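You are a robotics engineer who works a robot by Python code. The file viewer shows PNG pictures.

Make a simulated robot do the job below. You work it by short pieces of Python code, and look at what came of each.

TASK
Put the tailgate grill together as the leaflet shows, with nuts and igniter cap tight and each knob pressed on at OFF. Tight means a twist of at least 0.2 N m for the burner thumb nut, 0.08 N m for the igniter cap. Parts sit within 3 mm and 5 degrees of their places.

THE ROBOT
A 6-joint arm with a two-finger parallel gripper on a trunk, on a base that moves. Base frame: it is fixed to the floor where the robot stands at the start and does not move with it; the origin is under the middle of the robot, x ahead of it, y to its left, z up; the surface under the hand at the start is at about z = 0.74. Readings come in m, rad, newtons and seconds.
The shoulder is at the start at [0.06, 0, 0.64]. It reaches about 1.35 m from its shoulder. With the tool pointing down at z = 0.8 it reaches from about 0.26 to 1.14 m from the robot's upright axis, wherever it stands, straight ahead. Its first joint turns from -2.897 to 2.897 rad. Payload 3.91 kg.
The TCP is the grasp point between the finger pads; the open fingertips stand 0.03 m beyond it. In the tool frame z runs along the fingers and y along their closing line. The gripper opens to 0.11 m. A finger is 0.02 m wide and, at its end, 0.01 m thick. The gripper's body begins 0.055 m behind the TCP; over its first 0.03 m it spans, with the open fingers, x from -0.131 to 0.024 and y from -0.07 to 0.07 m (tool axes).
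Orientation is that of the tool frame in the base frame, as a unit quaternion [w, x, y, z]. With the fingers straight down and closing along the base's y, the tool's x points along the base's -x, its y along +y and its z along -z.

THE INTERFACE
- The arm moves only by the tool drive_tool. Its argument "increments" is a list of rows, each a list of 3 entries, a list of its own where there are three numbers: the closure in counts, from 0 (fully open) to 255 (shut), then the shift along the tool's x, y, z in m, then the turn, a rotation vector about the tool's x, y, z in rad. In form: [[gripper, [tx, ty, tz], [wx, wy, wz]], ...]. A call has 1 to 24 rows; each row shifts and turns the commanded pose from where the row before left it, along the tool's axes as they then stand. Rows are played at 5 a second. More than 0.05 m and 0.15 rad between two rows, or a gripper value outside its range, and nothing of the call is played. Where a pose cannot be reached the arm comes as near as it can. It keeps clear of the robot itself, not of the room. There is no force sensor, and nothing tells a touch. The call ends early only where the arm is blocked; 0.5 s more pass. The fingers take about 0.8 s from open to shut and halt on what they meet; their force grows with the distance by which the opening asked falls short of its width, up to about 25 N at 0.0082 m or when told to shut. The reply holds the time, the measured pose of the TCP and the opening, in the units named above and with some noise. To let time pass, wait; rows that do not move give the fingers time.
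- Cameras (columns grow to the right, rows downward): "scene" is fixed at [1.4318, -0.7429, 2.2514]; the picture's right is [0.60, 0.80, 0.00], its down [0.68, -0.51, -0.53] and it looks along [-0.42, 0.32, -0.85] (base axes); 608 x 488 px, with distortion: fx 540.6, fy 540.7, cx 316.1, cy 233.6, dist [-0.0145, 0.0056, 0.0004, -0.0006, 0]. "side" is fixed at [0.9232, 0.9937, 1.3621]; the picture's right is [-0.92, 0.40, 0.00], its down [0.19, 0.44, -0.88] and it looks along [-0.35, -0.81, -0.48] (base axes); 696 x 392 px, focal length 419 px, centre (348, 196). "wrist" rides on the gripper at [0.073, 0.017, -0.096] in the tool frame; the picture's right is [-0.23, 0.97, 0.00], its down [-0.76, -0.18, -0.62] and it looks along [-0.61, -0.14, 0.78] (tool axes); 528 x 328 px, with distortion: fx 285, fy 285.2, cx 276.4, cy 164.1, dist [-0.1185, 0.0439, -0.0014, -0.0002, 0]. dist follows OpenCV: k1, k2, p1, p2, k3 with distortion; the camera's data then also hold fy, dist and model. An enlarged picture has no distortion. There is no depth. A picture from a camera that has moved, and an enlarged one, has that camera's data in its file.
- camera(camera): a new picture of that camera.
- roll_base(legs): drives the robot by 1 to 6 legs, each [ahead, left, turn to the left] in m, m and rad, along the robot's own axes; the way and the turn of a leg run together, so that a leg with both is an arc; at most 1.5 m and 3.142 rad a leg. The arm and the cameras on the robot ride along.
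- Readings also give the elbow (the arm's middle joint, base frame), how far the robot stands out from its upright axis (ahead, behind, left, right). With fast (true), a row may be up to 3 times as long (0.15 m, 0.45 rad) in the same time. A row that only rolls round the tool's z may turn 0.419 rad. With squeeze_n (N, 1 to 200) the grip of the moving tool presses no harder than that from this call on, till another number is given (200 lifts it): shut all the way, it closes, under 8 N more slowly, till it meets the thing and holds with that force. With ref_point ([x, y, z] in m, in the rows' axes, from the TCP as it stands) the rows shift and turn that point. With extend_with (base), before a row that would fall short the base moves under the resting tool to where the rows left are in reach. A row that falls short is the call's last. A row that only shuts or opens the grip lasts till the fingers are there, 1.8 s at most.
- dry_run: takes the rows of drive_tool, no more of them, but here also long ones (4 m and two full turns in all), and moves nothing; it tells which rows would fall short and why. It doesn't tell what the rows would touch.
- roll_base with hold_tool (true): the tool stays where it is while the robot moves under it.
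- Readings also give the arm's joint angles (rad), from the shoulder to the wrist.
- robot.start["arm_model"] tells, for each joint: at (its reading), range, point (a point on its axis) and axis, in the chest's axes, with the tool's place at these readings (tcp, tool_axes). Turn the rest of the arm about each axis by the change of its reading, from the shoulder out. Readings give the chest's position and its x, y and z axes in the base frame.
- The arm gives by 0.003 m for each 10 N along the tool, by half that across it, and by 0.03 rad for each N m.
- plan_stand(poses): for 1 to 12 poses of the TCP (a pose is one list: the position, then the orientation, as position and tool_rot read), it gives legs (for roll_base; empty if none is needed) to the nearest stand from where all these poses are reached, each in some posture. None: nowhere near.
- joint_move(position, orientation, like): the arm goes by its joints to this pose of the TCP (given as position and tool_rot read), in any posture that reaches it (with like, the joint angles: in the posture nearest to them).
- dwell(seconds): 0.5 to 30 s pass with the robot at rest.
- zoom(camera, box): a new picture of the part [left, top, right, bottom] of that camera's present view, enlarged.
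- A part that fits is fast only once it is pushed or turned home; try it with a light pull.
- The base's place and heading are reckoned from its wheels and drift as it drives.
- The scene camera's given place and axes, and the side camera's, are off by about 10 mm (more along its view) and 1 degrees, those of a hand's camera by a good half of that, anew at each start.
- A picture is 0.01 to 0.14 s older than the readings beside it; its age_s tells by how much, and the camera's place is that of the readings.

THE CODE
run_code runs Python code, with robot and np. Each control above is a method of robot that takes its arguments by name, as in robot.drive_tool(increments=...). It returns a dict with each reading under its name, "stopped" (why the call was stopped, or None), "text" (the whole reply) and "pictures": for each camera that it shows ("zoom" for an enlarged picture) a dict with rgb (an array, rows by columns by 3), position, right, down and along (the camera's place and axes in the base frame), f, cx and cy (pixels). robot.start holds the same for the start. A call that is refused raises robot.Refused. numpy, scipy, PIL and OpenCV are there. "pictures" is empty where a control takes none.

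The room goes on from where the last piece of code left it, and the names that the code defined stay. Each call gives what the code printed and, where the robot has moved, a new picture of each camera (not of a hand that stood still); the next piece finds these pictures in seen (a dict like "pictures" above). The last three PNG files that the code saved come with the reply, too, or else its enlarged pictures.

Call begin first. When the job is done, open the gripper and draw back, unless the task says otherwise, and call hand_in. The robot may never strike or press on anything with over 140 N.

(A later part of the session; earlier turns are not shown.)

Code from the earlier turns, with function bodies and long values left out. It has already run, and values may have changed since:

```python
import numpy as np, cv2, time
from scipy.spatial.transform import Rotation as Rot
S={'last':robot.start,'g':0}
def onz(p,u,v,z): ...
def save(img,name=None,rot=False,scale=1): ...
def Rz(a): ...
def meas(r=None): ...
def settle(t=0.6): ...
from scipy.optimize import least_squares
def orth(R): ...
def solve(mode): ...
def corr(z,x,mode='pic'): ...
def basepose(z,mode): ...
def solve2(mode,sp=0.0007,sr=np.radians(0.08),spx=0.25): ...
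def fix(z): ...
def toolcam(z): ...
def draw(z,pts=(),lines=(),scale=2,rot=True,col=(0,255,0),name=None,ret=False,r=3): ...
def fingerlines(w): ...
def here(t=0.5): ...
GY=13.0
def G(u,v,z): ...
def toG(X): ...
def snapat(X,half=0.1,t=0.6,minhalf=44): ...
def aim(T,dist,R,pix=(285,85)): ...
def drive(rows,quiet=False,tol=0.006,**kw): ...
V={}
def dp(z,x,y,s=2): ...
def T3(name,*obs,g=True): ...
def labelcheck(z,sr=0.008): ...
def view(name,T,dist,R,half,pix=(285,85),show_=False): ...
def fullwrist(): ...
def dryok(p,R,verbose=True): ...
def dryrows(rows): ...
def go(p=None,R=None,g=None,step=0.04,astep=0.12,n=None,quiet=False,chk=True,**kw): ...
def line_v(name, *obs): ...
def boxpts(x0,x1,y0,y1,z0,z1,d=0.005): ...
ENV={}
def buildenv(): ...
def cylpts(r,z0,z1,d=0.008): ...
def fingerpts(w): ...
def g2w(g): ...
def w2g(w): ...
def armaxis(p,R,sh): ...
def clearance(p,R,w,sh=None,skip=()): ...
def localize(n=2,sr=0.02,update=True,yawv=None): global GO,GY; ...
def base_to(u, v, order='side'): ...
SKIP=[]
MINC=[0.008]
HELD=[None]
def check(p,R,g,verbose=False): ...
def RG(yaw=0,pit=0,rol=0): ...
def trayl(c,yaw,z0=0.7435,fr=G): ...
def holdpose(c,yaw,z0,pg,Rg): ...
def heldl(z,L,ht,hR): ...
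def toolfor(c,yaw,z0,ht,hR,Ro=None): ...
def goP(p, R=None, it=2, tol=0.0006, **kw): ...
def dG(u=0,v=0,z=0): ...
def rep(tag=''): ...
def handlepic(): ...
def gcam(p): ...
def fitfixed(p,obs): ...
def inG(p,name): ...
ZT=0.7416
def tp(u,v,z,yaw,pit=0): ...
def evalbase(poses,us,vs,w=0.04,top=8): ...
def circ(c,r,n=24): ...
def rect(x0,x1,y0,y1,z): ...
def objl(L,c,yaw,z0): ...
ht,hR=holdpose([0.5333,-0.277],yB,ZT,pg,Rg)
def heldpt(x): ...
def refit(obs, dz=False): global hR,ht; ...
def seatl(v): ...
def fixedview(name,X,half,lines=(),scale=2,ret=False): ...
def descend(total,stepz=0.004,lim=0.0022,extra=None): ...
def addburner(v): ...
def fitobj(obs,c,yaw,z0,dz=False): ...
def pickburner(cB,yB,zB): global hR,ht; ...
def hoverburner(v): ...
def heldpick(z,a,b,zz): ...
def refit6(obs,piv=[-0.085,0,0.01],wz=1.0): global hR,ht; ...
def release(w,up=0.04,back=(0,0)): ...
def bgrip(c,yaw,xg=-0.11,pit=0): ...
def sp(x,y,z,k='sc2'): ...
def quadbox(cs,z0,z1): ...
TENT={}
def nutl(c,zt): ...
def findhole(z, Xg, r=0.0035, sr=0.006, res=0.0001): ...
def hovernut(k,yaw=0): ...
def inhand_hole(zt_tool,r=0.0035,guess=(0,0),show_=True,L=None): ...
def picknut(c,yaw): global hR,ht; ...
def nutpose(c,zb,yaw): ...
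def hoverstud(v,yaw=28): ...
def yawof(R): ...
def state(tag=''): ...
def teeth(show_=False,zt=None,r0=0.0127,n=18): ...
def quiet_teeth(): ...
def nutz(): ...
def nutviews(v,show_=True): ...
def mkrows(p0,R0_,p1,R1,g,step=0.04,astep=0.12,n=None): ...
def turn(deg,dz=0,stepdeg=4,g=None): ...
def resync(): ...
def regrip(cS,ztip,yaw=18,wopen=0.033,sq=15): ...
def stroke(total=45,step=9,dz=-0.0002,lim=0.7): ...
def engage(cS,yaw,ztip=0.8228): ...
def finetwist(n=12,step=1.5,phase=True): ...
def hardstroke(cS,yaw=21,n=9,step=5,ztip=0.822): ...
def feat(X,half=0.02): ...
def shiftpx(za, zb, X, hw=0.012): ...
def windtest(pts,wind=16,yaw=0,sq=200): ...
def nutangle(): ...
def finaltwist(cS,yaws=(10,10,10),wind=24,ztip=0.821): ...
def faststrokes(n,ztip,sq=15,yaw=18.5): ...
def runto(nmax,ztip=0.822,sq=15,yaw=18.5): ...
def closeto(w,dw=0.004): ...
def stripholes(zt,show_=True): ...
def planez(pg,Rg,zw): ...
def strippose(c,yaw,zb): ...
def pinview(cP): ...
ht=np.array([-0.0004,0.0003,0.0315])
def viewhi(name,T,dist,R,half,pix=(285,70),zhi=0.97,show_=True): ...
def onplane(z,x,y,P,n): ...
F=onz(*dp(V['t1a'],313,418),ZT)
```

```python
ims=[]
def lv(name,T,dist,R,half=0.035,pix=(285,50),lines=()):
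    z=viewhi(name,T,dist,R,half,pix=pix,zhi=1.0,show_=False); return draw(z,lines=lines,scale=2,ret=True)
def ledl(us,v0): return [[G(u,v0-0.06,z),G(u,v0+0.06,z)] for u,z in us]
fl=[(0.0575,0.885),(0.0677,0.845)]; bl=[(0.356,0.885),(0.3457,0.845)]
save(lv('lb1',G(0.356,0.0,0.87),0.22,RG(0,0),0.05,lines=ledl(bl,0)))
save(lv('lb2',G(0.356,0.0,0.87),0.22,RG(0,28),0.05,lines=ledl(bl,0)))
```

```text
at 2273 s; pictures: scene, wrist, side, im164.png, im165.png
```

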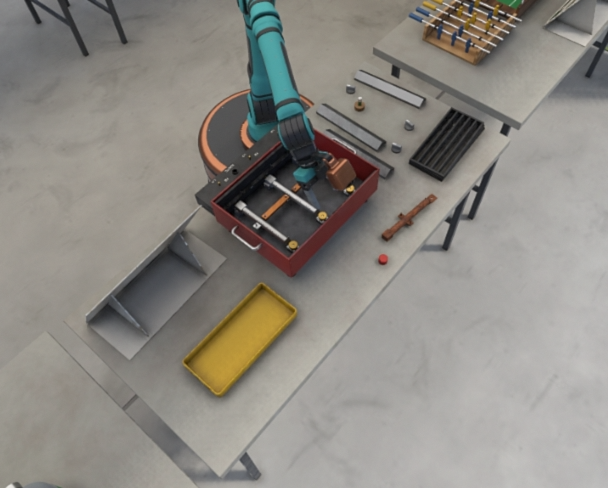

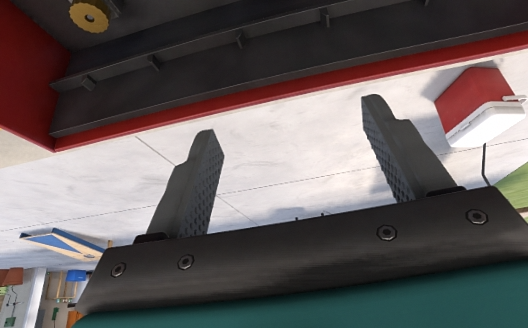

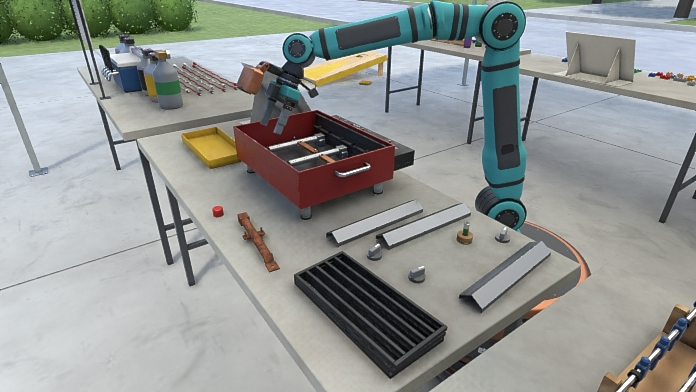

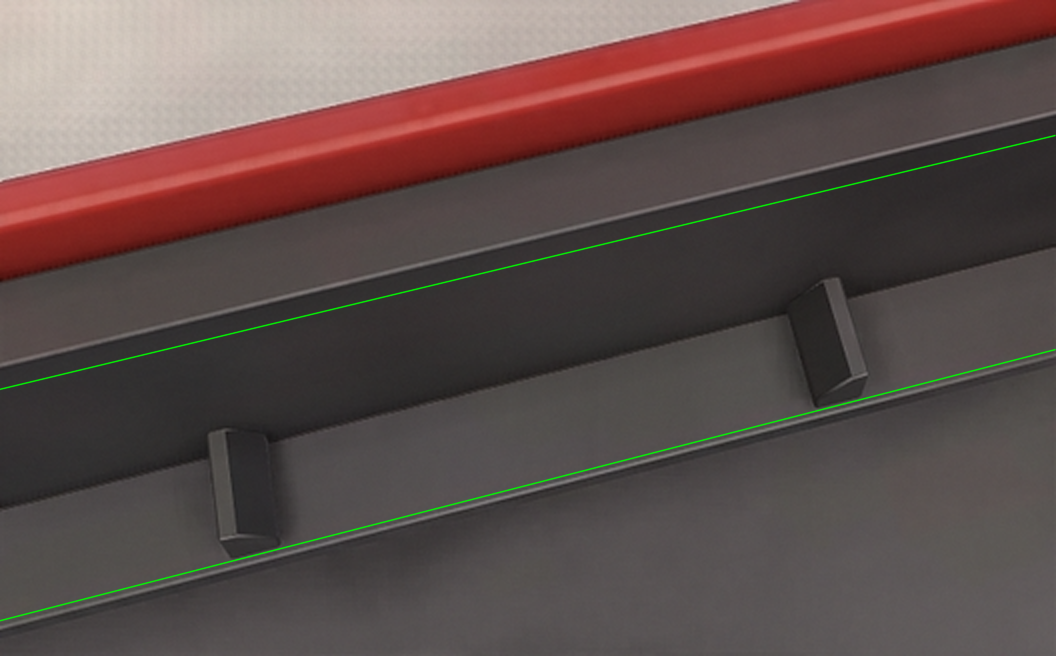

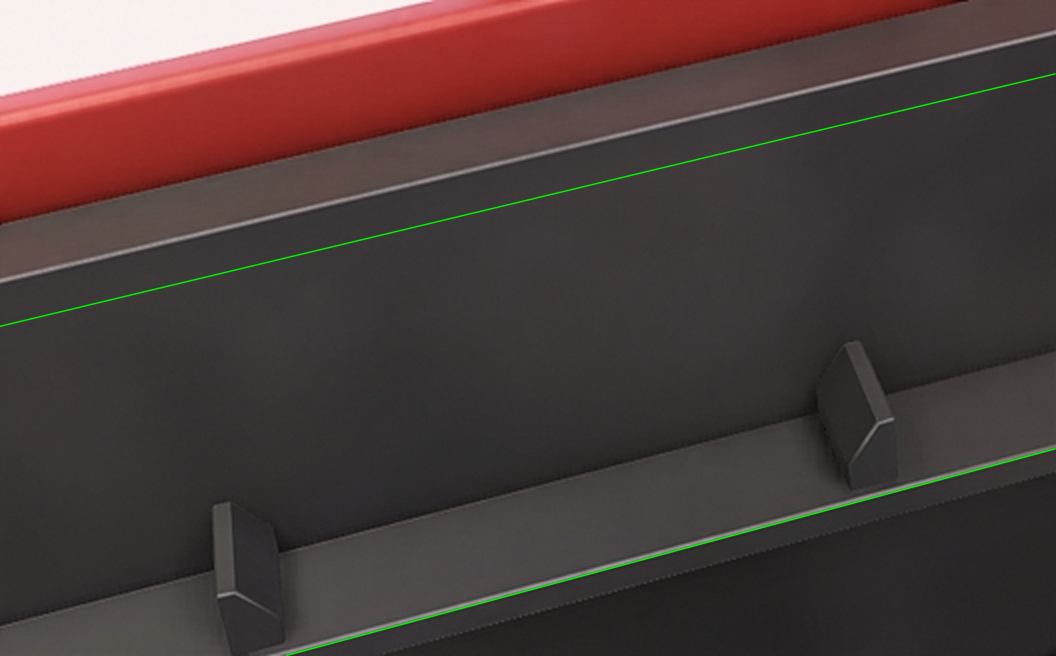

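```python
def fitline(name,obs,u0,z0):
    def f(x):
        r=[]
        for k,a,b in obs:
            z=V[k]; P=toG(onz(*dp(z,a,b),x[1])); r.append((P[0]-x[0])*1000)
        return r
    s=least_squares(f,[u0,z0],x_scale=0.001); print(name,s.x.round(4),s.fun.round(2)); return s.x
fitline('rear upper edge',[('lb1',2,364),('lb1',1054,113),('lb2',2,281),('lb2',1054,34)],0.356,0.885)
fitline('rear upper back',[('lb1',2,279),('lb1',1054,36),('lb2',2,222),('lb2',960,2)],0.366,0.885)
fitline('rear lower back',[('lb1',2,507),('lb1',1054,248),('lb2',2,624),('lb2',1054,351)],0.356,0.845)
fitline('rear lower edge',[('lb1',2,626),('lb1',1054,354),('lb2',300,651),('lb2',1054,447)],0.346,0.845)
T3('pegL foot in',('lb1',279,547),('lb2',283,642)); T3('pegR foot in',('lb1',816,405),('lb2',850,488)); T3('pegL top',('lb1',228,535),('lb2',228,595)); T3('pegR top',('lb1',860,376),('lb2',885,421))
save(lv('lf1',G(0.0575,0.0,0.87),0.22,RG(0,0),0.05,lines=ledl(fl,0)))
save(lv('lf2',G(0.0575,0.0,0.87),0.21,RG(-140,0),0.05,lines=ledl(fl,0)))
```

```text
rear upper edge [0.3567 0.8895] [ 0.01 -0.01  0.09 -0.09]
rear upper back [0.364 0.89 ] [ 0.09 -0.09  0.15 -0.15]
rear lower back [0.3558 0.847 ] [ 0.15 -0.15  0.1  -0.1 ]
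rear lower edge [0.3449 0.8461] [-0.06  0.06 -0.07  0.07]
pegL foot in [0.3453 0.0293 0.8474] res mm [0.2 0.2]
pegR foot in [ 0.3458 -0.0294  0.8471] res mm [0. 0.]
pegL top [0.346  0.0334 0.8548] res mm [0.3 0.3]
pegR top [ 0.3456 -0.0335  0.8554] res mm [0.1 0.1]
at 2282 s; pictures: scene, wrist, side, im166.png, im167.png
```

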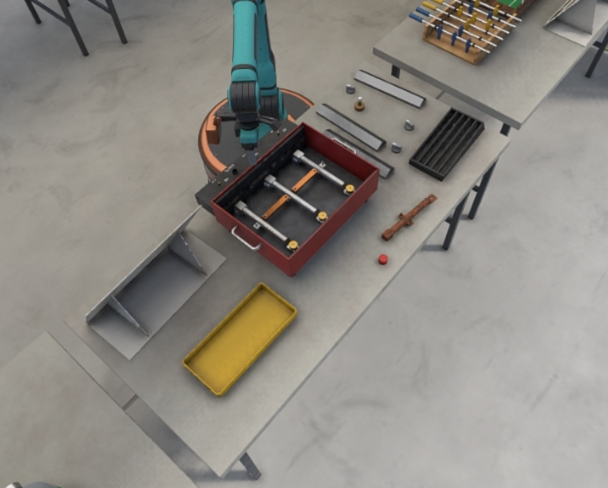

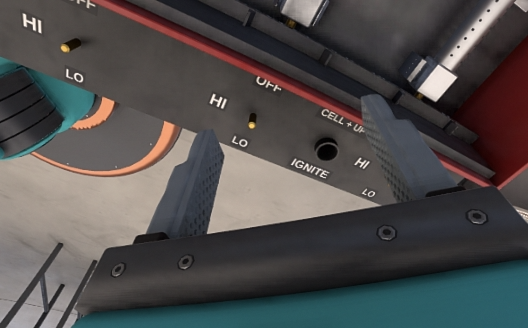

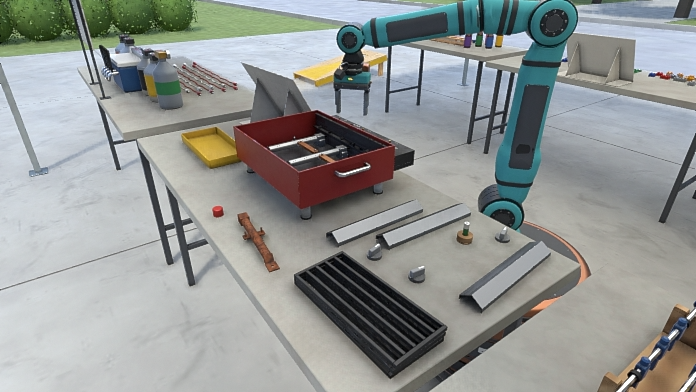

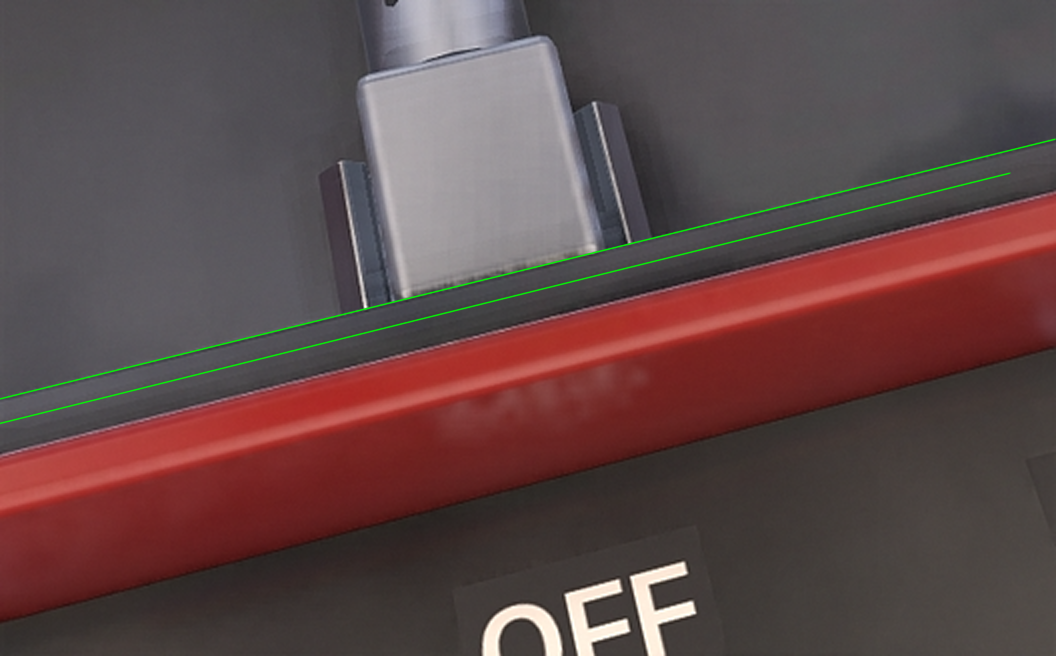

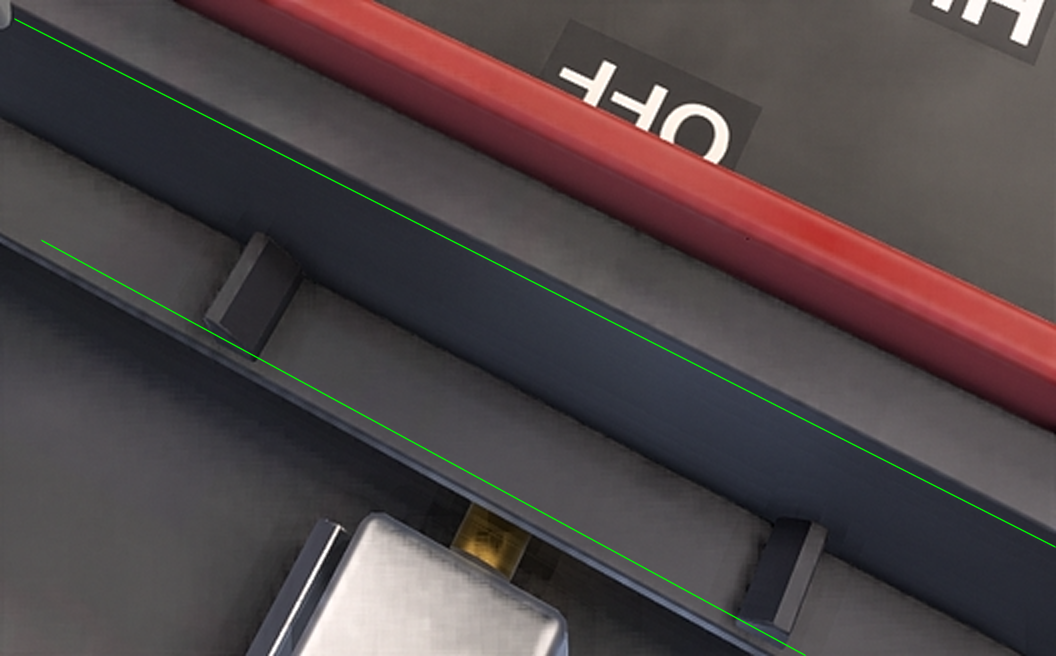

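```python
fitline('front upper edge',[('lf1',2,398),('lf1',1054,139),('lf2',20,11),('lf2',1054,537)],0.0575,0.885)
for q in ((2,398),(1054,139)): print(toG(onz(*dp(V['lf1'],*q),0.8895)))
for q in ((20,11),(1054,537)): print(toG(onz(*dp(V['lf2'],*q),0.8895)))
for q in ((2,119),(1020,654),(254,360),(738,622)): print(toG(onz(*dp(V['lf2'],*q),0.847)))
for q in ((182,2),(1054,430)): print('wall',toG(onz(*dp(V['lf2'],*q),0.8895)))
go(S['p']+dG(0,0,0.02),RG(-70,0),quiet=True); go(R=RG(0,0),quiet=True)
```

```text
front upper edge [0.0571 0.8864] [-0.    0.   -0.12  0.12]
[0.056  0.0467 0.8895]
[ 0.0561 -0.0523  0.8895]
[ 0.0578 -0.0577  0.8895]
[0.0581 0.0512 0.8895]
[ 0.0583 -0.0721  0.847 ]
[0.0582 0.0559 0.847 ]
[ 0.0685 -0.0299  0.847 ]
[0.0683 0.0289 0.847 ]
wall [ 0.0497 -0.0436  0.8895]
wall [0.0498 0.0485 0.8895]
at 2287 s; pictures: scene, wrist, side
```

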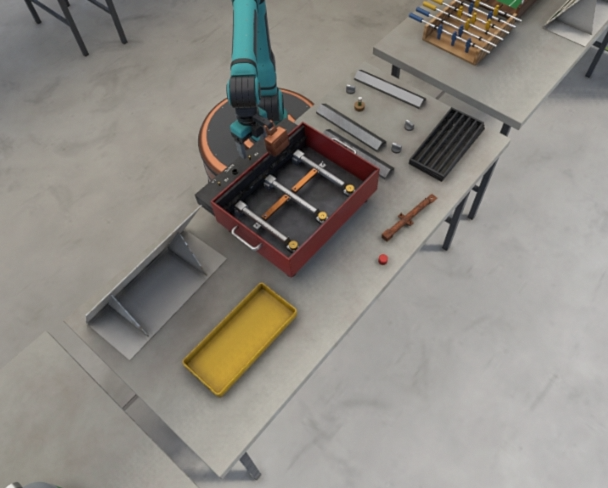

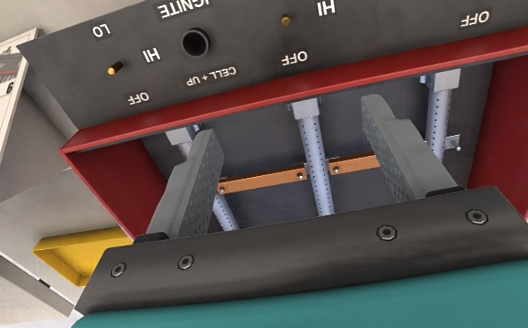

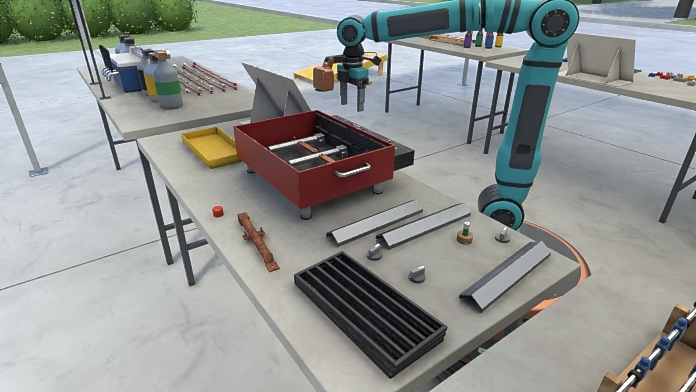

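```python
def boxring(u0,u1,v0,v1,z0,z1,s=0.003): return boxpts(u0,u1,v0,v1,z0,z1,s)
ENV['ledges']=np.vstack([boxpts(0.049,0.0568,-0.211,0.211,0.84,0.888,0.003),boxpts(0.3564,0.365,-0.211,0.211,0.84,0.888,0.003),boxpts(0.057,0.0685,-0.211,0.211,0.84,0.847,0.003),boxpts(0.345,0.356,-0.211,0.211,0.84,0.847,0.003)])
TL=[[np.array(a) for a in [[s*0.148,-0.0275,0],[s*0.148,-0.0275,0.0125],[s*0.148,0,0.0297],[s*0.148,0.0275,0.0125],[s*0.148,0.0275,0]]] for s in (1,-1)]+[[np.array([x,yy,zz]) for x in np.linspace(-0.148,0.148,13)] for yy,zz in ((0,0.0297),(0.0275,0.0125),(-0.0275,0.0125))]
TP_=np.array([[x,yy,zz] for x in np.linspace(-0.148,0.148,60) for yy,zz in ((-0.0275,0),(-0.0275,0.0125),(-0.014,0.021),(0,0.0297),(0.014,0.021),(0.0275,0.0125),(0.0275,0))])
def fittent(ka,pa,kc,pc,c,y):
    X={'r':(0,0.0297),'l':(0.0275,0.0125),'R':(-0.0275,0.0125)}
    obs=[(V[ka],[-0.148,*X[n]],*q) for n,q in zip('rlR',pa)]+[(V[kc],[0.148,*X[n]],*q) for n,q in zip('rlR',pc)]
    return fitobj(obs,c,y,ZT)
c,y,z0=fittent('t1a',[(571,230),(301,372),(836,241)],'t1c',[(554,286),(286,397),(816,258)],[0.1962,0.3283],0.25); print(c,y)
def picktent(k,c,y,wopen=0.072):
    global ht,hR
    ENV.pop(k,None); buildenv(); SKIP[:]=[('fingers','table')]; MINC[0]=0.003; HELD[0]=None
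    R=RG(y); p=G(c[0],c[1],0.7445)-R@np.array([0,0.0003,0.03]); print(clearance(p,R,wopen,skip=SKIP)[:3])
    go([S['p'][0],S['p'][1],max(S['p'][2],0.99)],quiet=True); go([p[0],p[1],0.99],R,g=w2g(wopen),quiet=True,squeeze_n=200)
    go(p+dG(0,0,0.05),step=0.03,quiet=True); goP(p+dG(0,0,0.02),step=0.015,it=2); goP(p,step=0.006,it=3)
    closeto(0.058); go(g=255,quiet=True,chk=False); pg,Rg=rep('gripped')
    ht,hR=holdpose(c,y,ZT,pg,Rg); print('ht',ht*1000,'rel',np.degrees(Rot.from_matrix(RG(0).T@Rz(GY)@hR.T).as_rotvec()).round(2))
    ht[1]=0.0003; ex=hR[:,0].copy(); ex[1]=0; ex/=np.linalg.norm(ex); ey=np.array([0,1.,0]); hR=np.column_stack([ex,ey,np.cross(ex,ey)])
    V['g0']=fullwrist()
    go(S['p']+dG(0,0,0.01),step=0.004,quiet=True); go(S['p']+dG(0,0,0.04),step=0.015,quiet=True); settle()
    HELD[0]=ht+TP_@hR.T; SKIP[:]=[]; MINC[0]=0.006
    z=fullwrist(); V['g1']=z; draw(z,lines=heldl(z,TL,ht,hR))
    p,R=meas(); fixedview('side',toG(p)+[0,0,-0.02],95,lines=[[p+R@(ht+hR@x) for x in l] for l in TL])
picktent('tent1',c,y)
```

```text
fit mm [ 0.03 -0.07  0.  ] deg 0.07 res mm [-0.02 -0.24 -0.03 -0.3  -0.1  -0.21 -0.11  0.21  0.04  0.07  0.21  0.4 ]
[np.float64(0.1962345890390293), np.float64(0.328226718818267)] 0.3150163686976256
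[(0.0159, 'body', 'handles'), (0.0159, 'fingers', 'tent2'), (0.0285, 'fingers', 'handles')]
  clr (0.0165, 'body', 'handles', 1.0)
  clr (0.0158, 'body', 'handles', 0.67)
at G [0.196  0.3275 0.7948] err mm [-0.2 -0.4  0.3] rot [-0.29  0.11 -0.1 ]
  clr (0.0158, 'fingers', 'tent2', 0.5)
at G [0.1965 0.3282 0.7741] err mm [ 0.3  0.3 -0.4] rot [-0.29  0.08 -0.1 ]
gripped G [0.1959 0.3273 0.7743] lag mm [-0.4 -2.5 -2.6] rot [-0.22  0.39 -0.09] w 0.0557
ht [-0.5692  1.0453 32.7377] rel [0.22 0.42 0.07]
  clr (0.0177, 'body', 'handles', 1.0)
  clr (0.0177, 'body', 'handles', 0.25)
at 2306 s; pictures: scene, wrist, side, im168.png, im169.png
```

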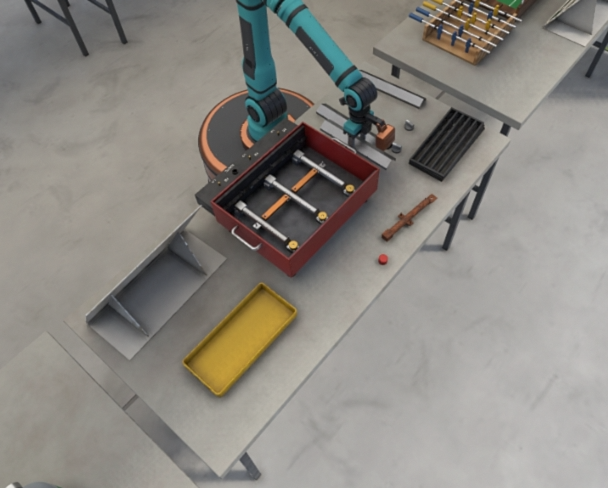

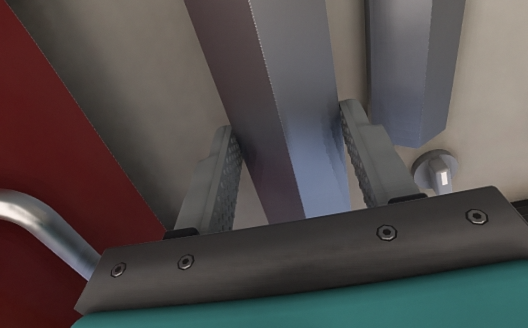

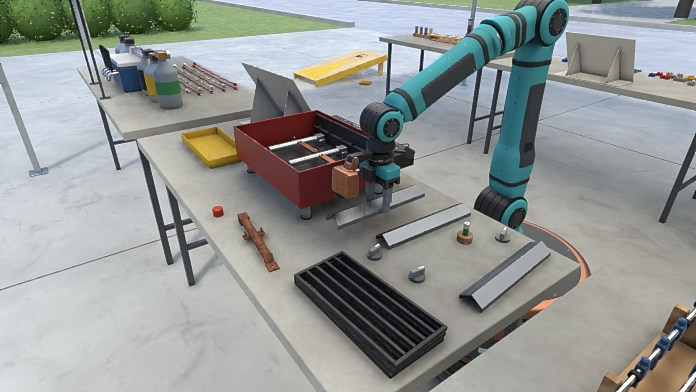

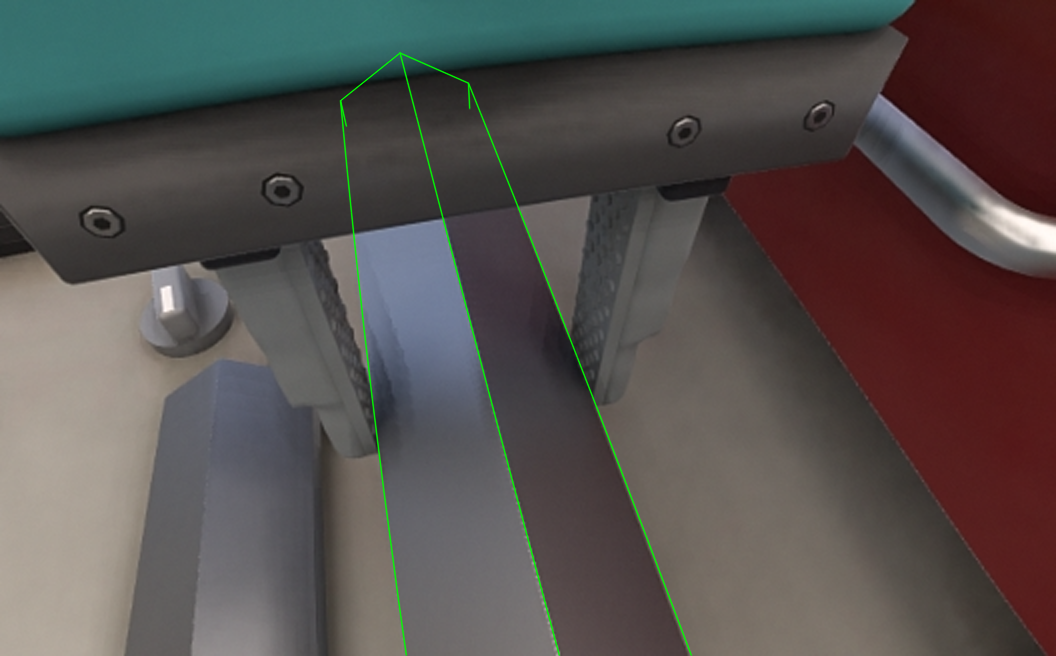

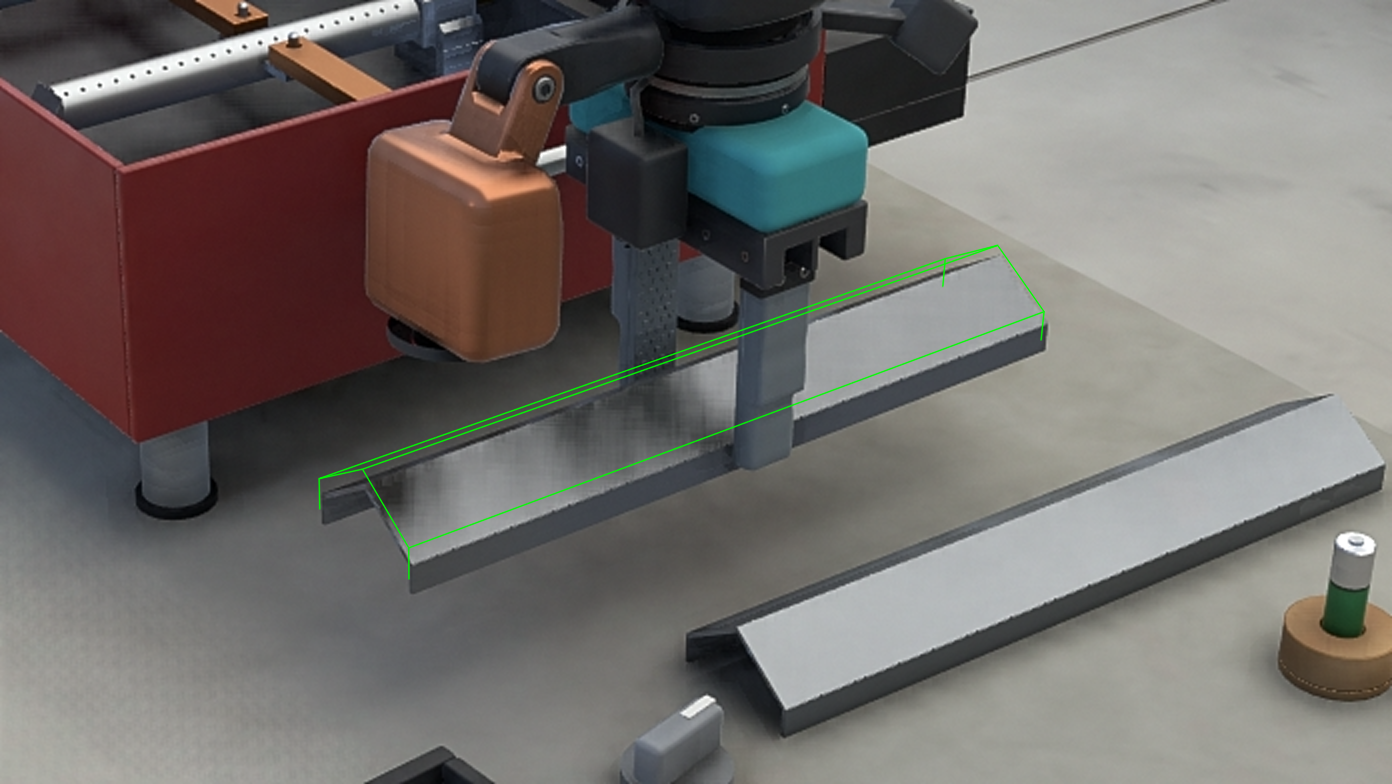

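```python
UC=0.2066
def hovertent(v):
    go([S['p'][0],S['p'][1],0.985],step=0.025,quiet=True)
    p,R=toolfor([UC,v],0,0.95,ht,hR); go(p,R,step=0.025,astep=0.06,quiet=True)
    MINC[0]=0.002
    p,R=toolfor([UC,v],0,0.905,ht,hR); go(p,R,step=0.015,quiet=True)
    p,R=toolfor([UC,v],0,0.893,ht,hR); goP(p,R,step=0.006,it=4,tol=0.0007); ends()
def ends(L=0.148):
    p,R=here(); print('ends',[toG(p+R@(ht+hR@np.array([s*L,0,0]))).round(4) for s in (-1,1)])
hovertent(-0.14)
fixedview('side',np.array([0.1,-0.14,0.89]),60); fixedview('scene',np.array([0.207,-0.14,0.89]),70)
```

```text
clr (0.0127, 'held', 'walls', 1.0)
  clr (0.0053, 'held', 'ledges', 1.0)
at G [ 0.2061 -0.1408  0.926 ] err mm [-0.2 -0.5  0.2] rot [-0.39  0.03 -0.15]
ends [array([ 0.0583, -0.1403,  0.8935]), array([ 0.3543, -0.1411,  0.8929])]
at 2317 s; pictures: scene, wrist, side, im170.png, im171.png
```

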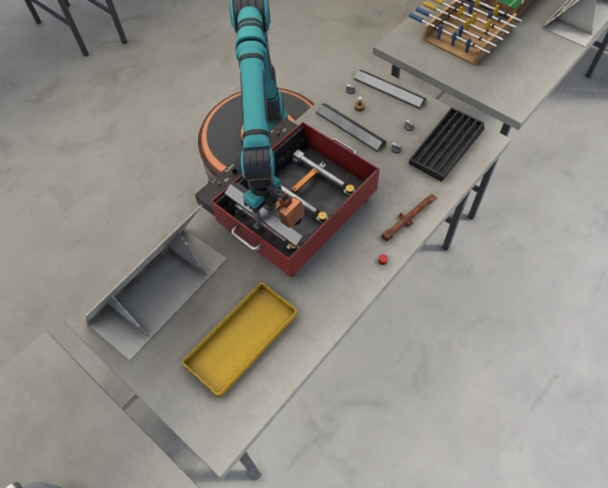

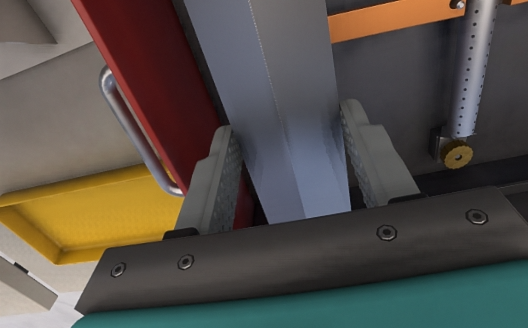

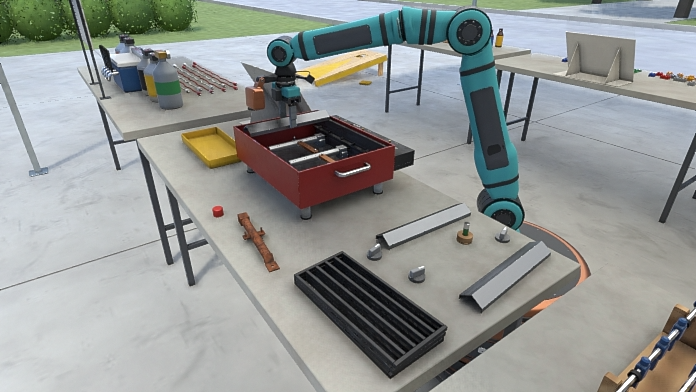

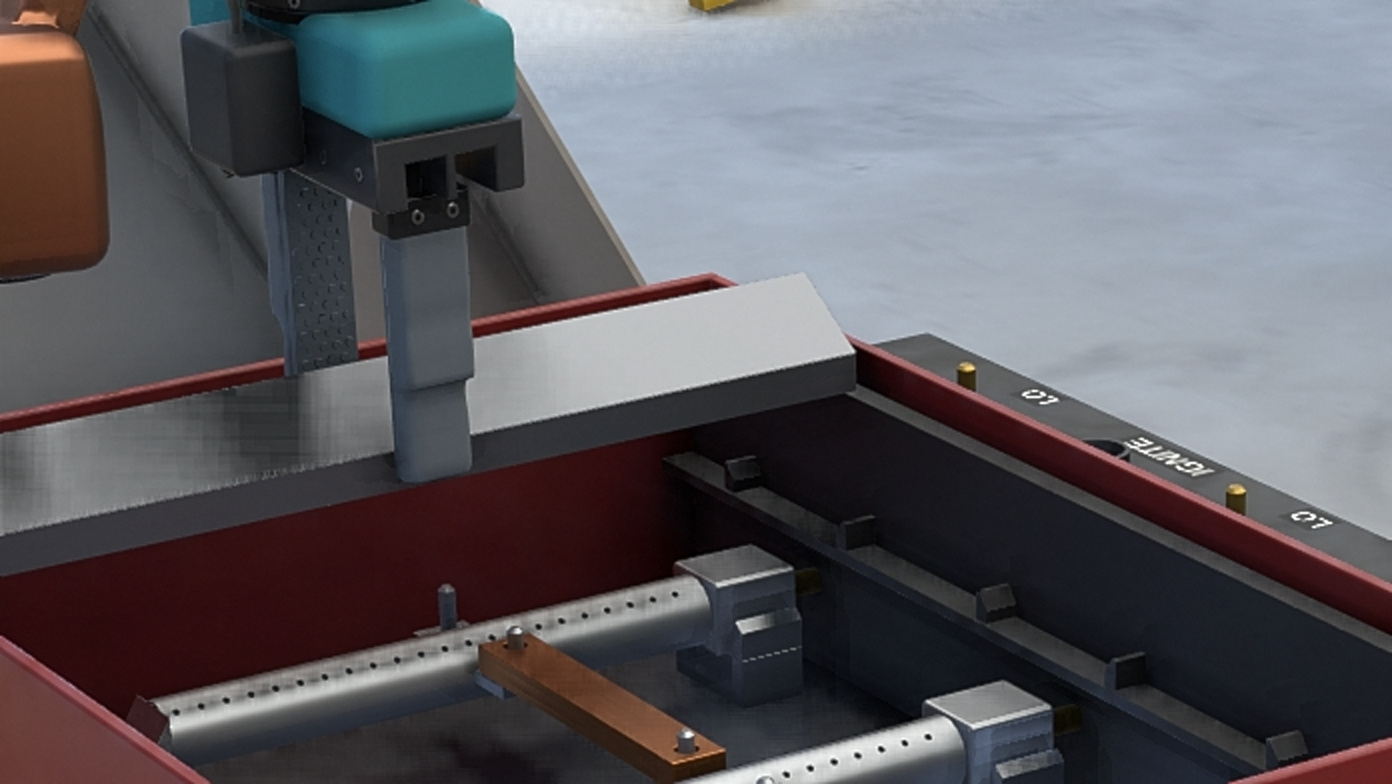

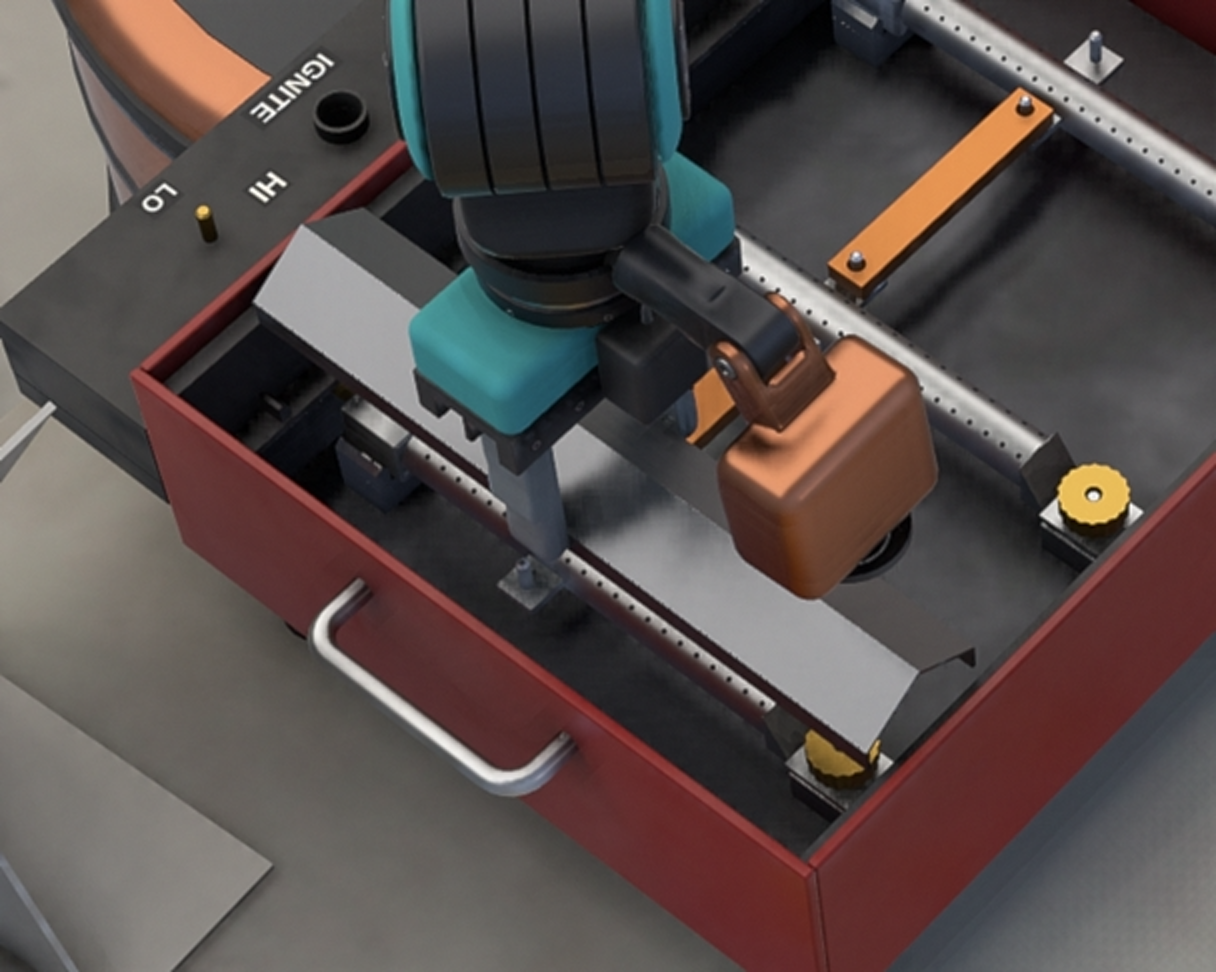

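```python
def tentcheck(v):
    ends(); p,R=meas(); z=fullwrist(); a=draw(z,lines=heldl(z,TL,ht,hR),ret=True)
    b=fixedview('side',np.array([0.19,v,0.88]),75,lines=[[p+R@(ht+hR@x) for x in l] for l in TL[:2]],ret=True)
    save(a); save(b)
descend(0.012,0.003,lim=0.003); tentcheck(-0.14)
```

```text
obj [ 0.2072 -0.1402  0.8906] lag [ 0.4 -0.4  0.4] rot [-0.35  0.08 -0.16]
  obj [ 0.2068 -0.1405  0.8865] lag [-0.  -0.8 -0.8] rot [-0.32  0.05 -0.17]
  obj [ 0.2068 -0.1397  0.8838] lag [ 0.   0.1 -0.4] rot [-0.32  0.12 -0.15]
  obj [ 0.2062 -0.1403  0.8807] lag [-0.5 -0.5 -0.5] rot [-0.37  0.13 -0.14]
ends [array([ 0.0582, -0.1399,  0.8811]), array([ 0.3542, -0.1407,  0.8804])]
at 2323 s; pictures: scene, wrist, side, im172.png, im173.png
```

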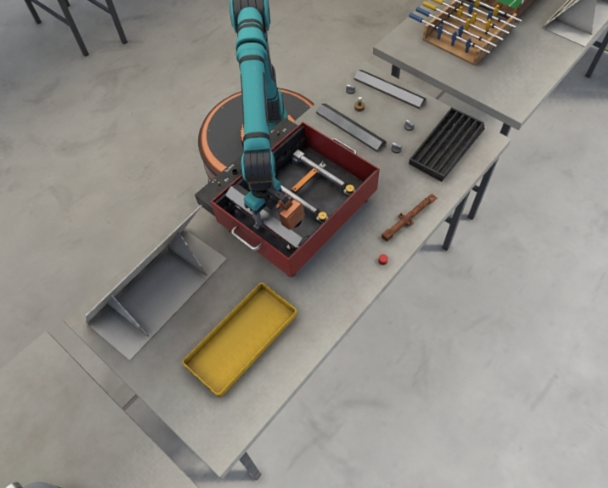

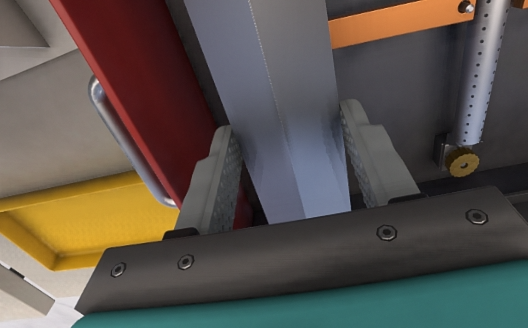

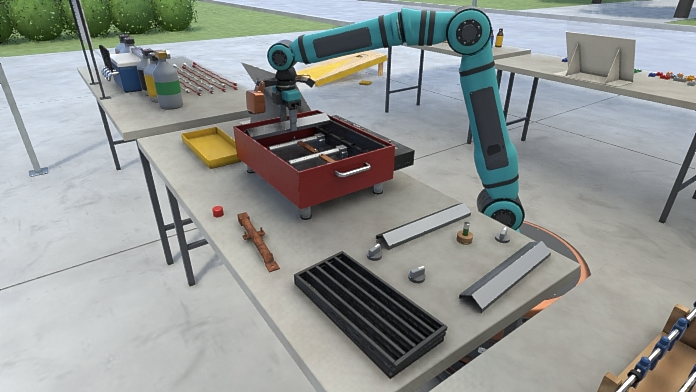

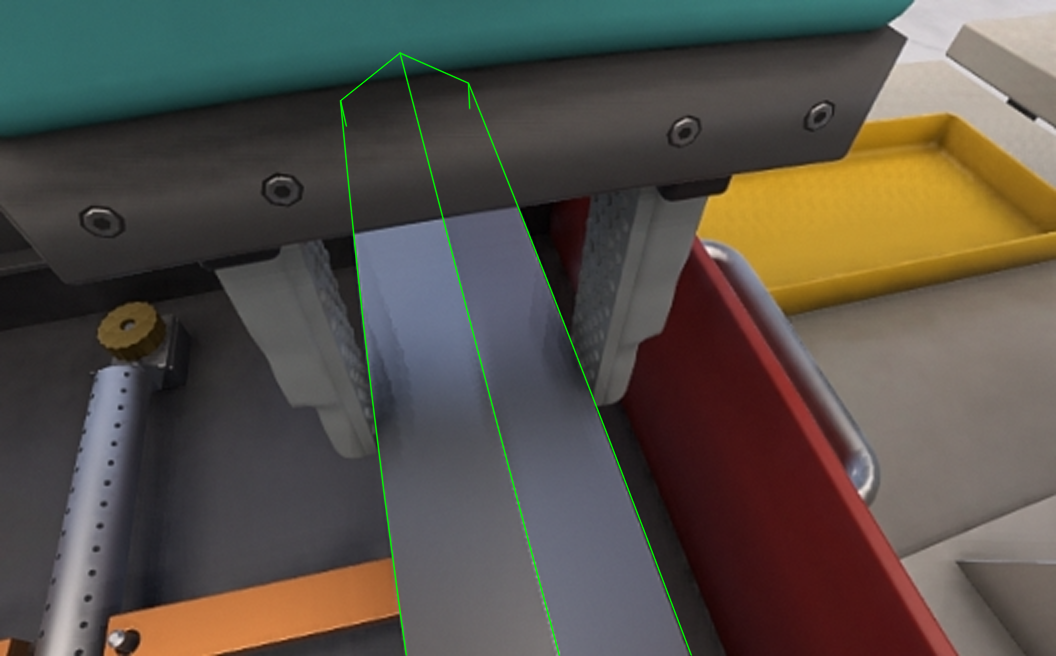

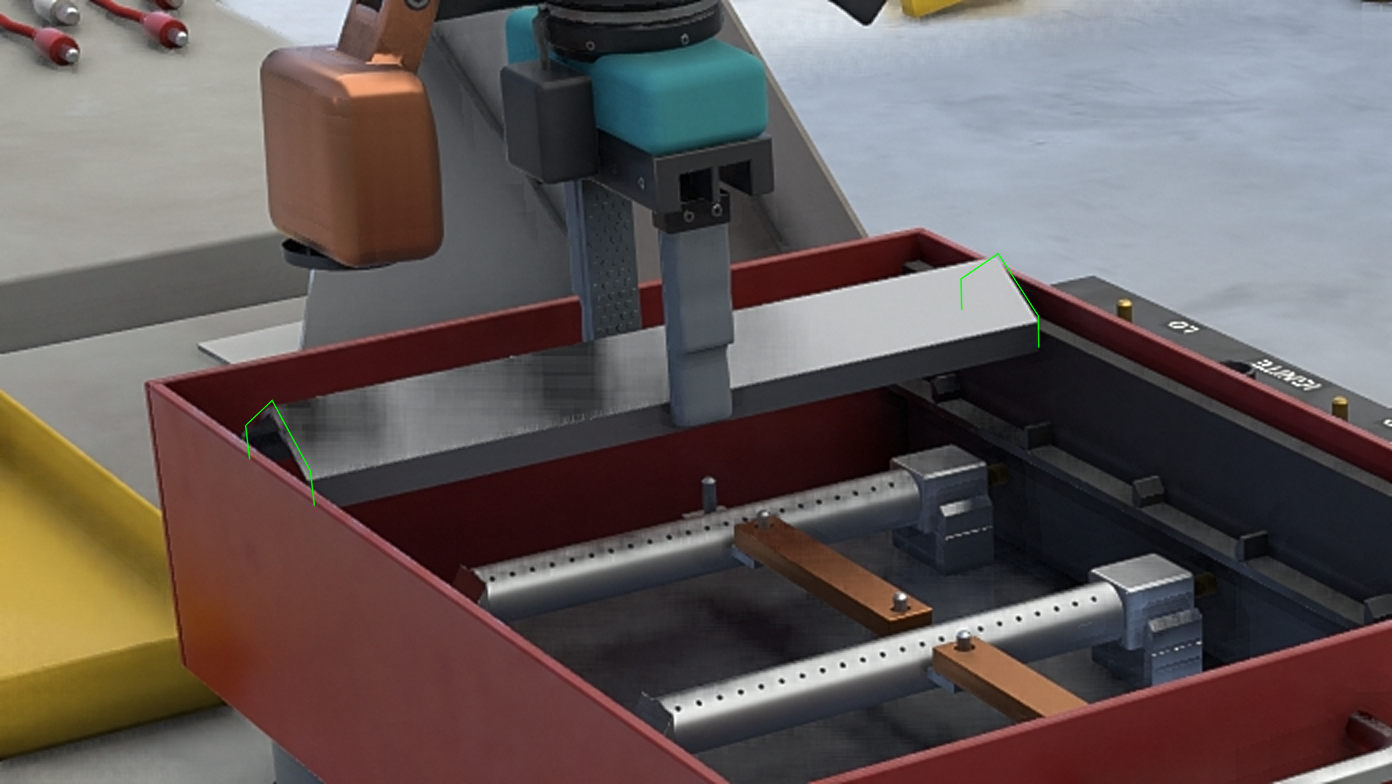

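```python
go(S['p']+dG(0,0,-0.021),step=0.004,quiet=True,chk=False); ends()
descend(0.016,0.002,lim=0.002); tentcheck(-0.14)
```

```text
ends [array([ 0.0595, -0.1403,  0.8596]), array([ 0.3555, -0.1411,  0.859 ])]
  obj [ 0.2074 -0.1408  0.8572] lag [ 0.6 -1.  -1. ] rot [-0.37  0.12 -0.13]
  obj [ 0.2062 -0.1407  0.8559] lag [-0.5 -0.9 -0.4] rot [-0.35  0.1  -0.18]
  obj [ 0.207  -0.14    0.8543] lag [ 0.3 -0.3  0. ] rot [-0.31  0.09 -0.16]
  obj [ 0.2068 -0.1398  0.8515] lag [ 0.  -0.  -0.7] rot [-0.36  0.09 -0.12]
  obj [ 0.2066 -0.1408  0.8498] lag [-0.1 -1.  -0.5] rot [-0.36  0.07 -0.14]
  obj [ 0.2064 -0.1408  0.8471] lag [-0.3 -1.  -1.1] rot [-0.34  0.12 -0.15]
  obj [ 0.2067 -0.142   0.8469] lag [ 0.1 -2.2  0.7] rot [-0.35  0.13 -0.17]
  obj [ 0.2071 -0.142   0.8465] lag [ 0.3 -2.3  2.2] rot [-0.26  0.02 -0.3 ]
  contact
ends [array([ 0.0589, -0.1413,  0.8468]), array([ 0.3549, -0.1429,  0.8462])]
at 2335 s; pictures: scene, wrist, side, im174.png, im175.png
```

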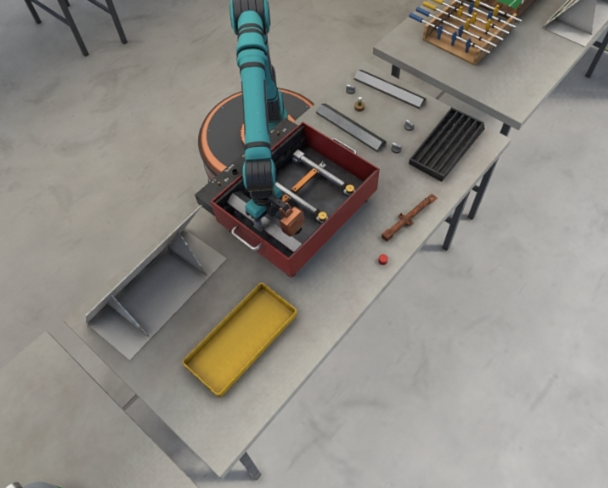

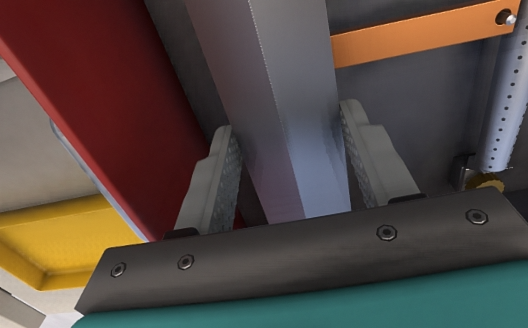

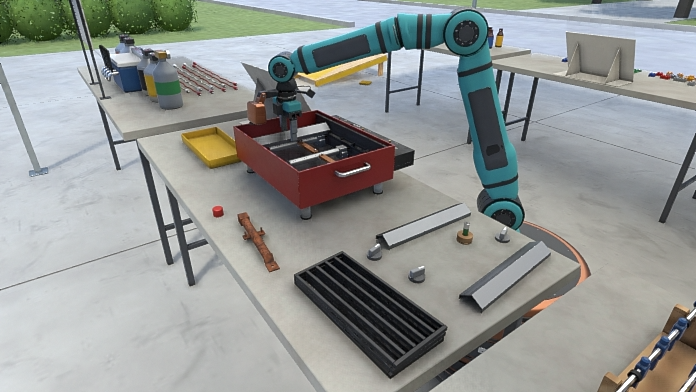

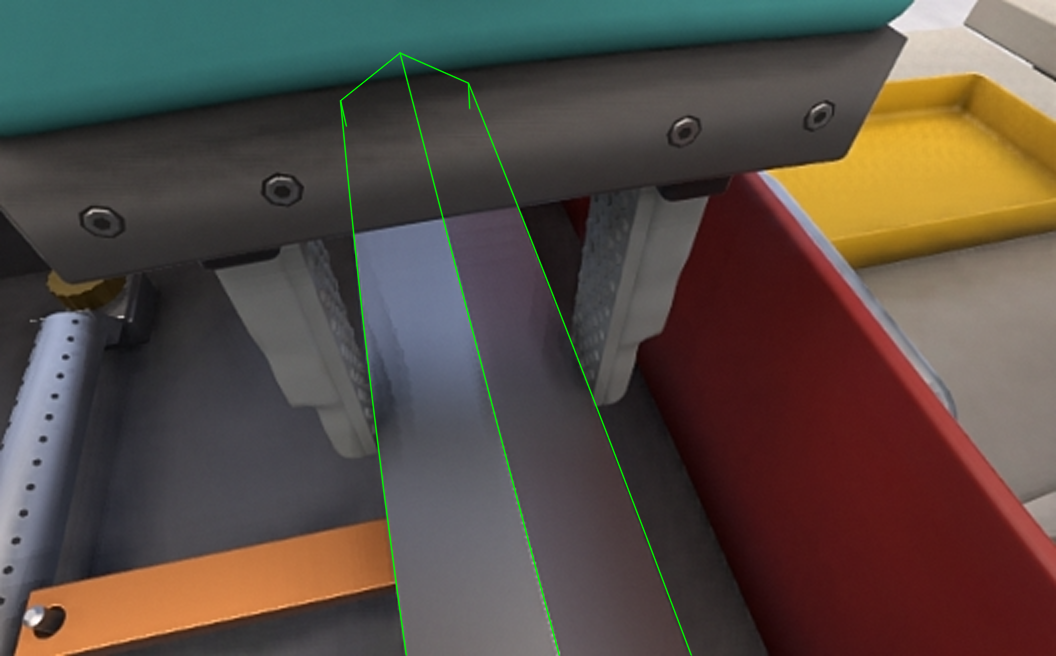

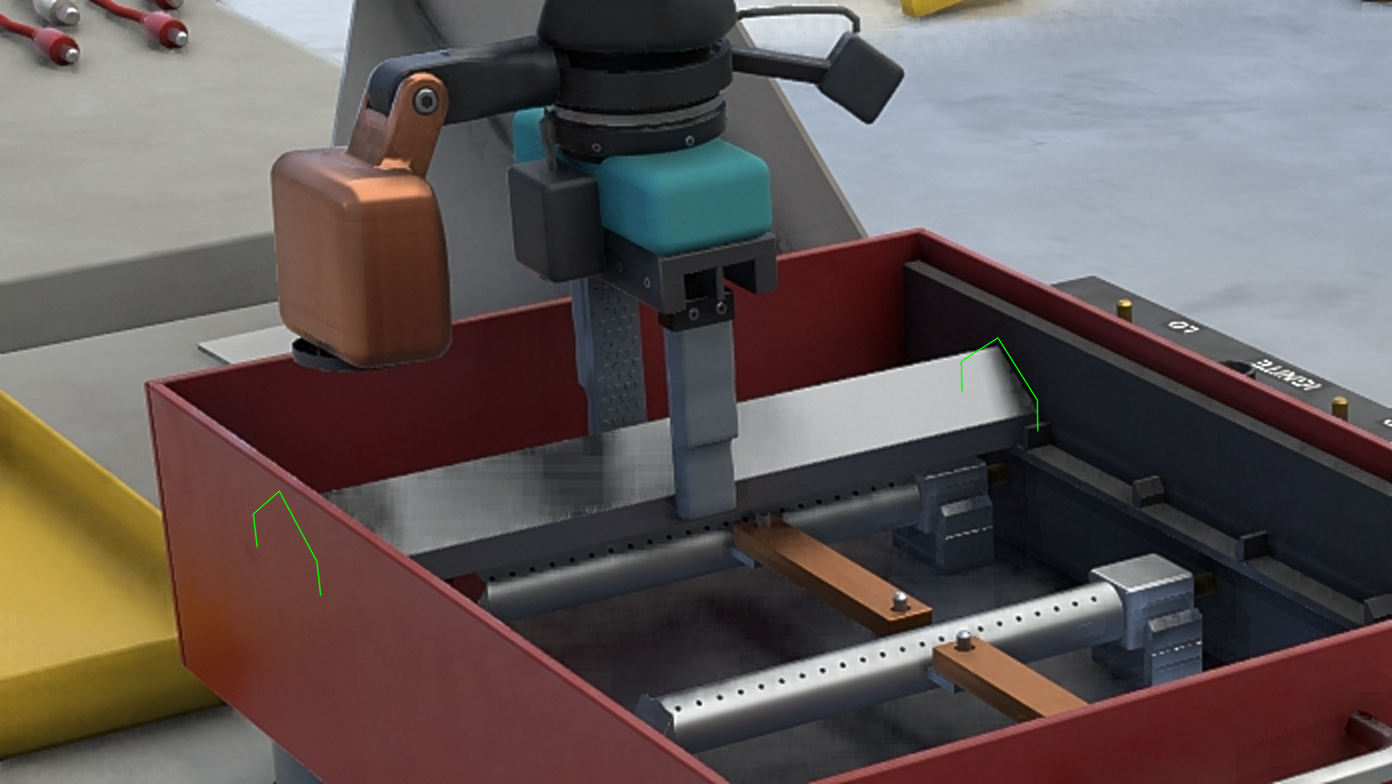

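```python
go(S['p']+dG(0,0,0.002),quiet=True,chk=False); release(0.072,up=0.03); go(S['p']+dG(0,0,0.07),step=0.03,quiet=True,chk=False); MINC[0]=0.006
def seeends(v,z0=0.8468):
    L=objl(TL[:2],[UC,v],0,z0)
    a=lv('ea',G(0.35,v,0.86),0.22,RG(0,-3),0.05,lines=L,pix=(285,40)); b=lv('eb',G(0.063,v,0.86),0.25,RG(0,-10),0.05,lines=L,pix=(285,40))
    save(a); save(b)
seeends(-0.14)
```

```text
at 2347 s; pictures: scene, wrist, side, im176.png, im177.png
```

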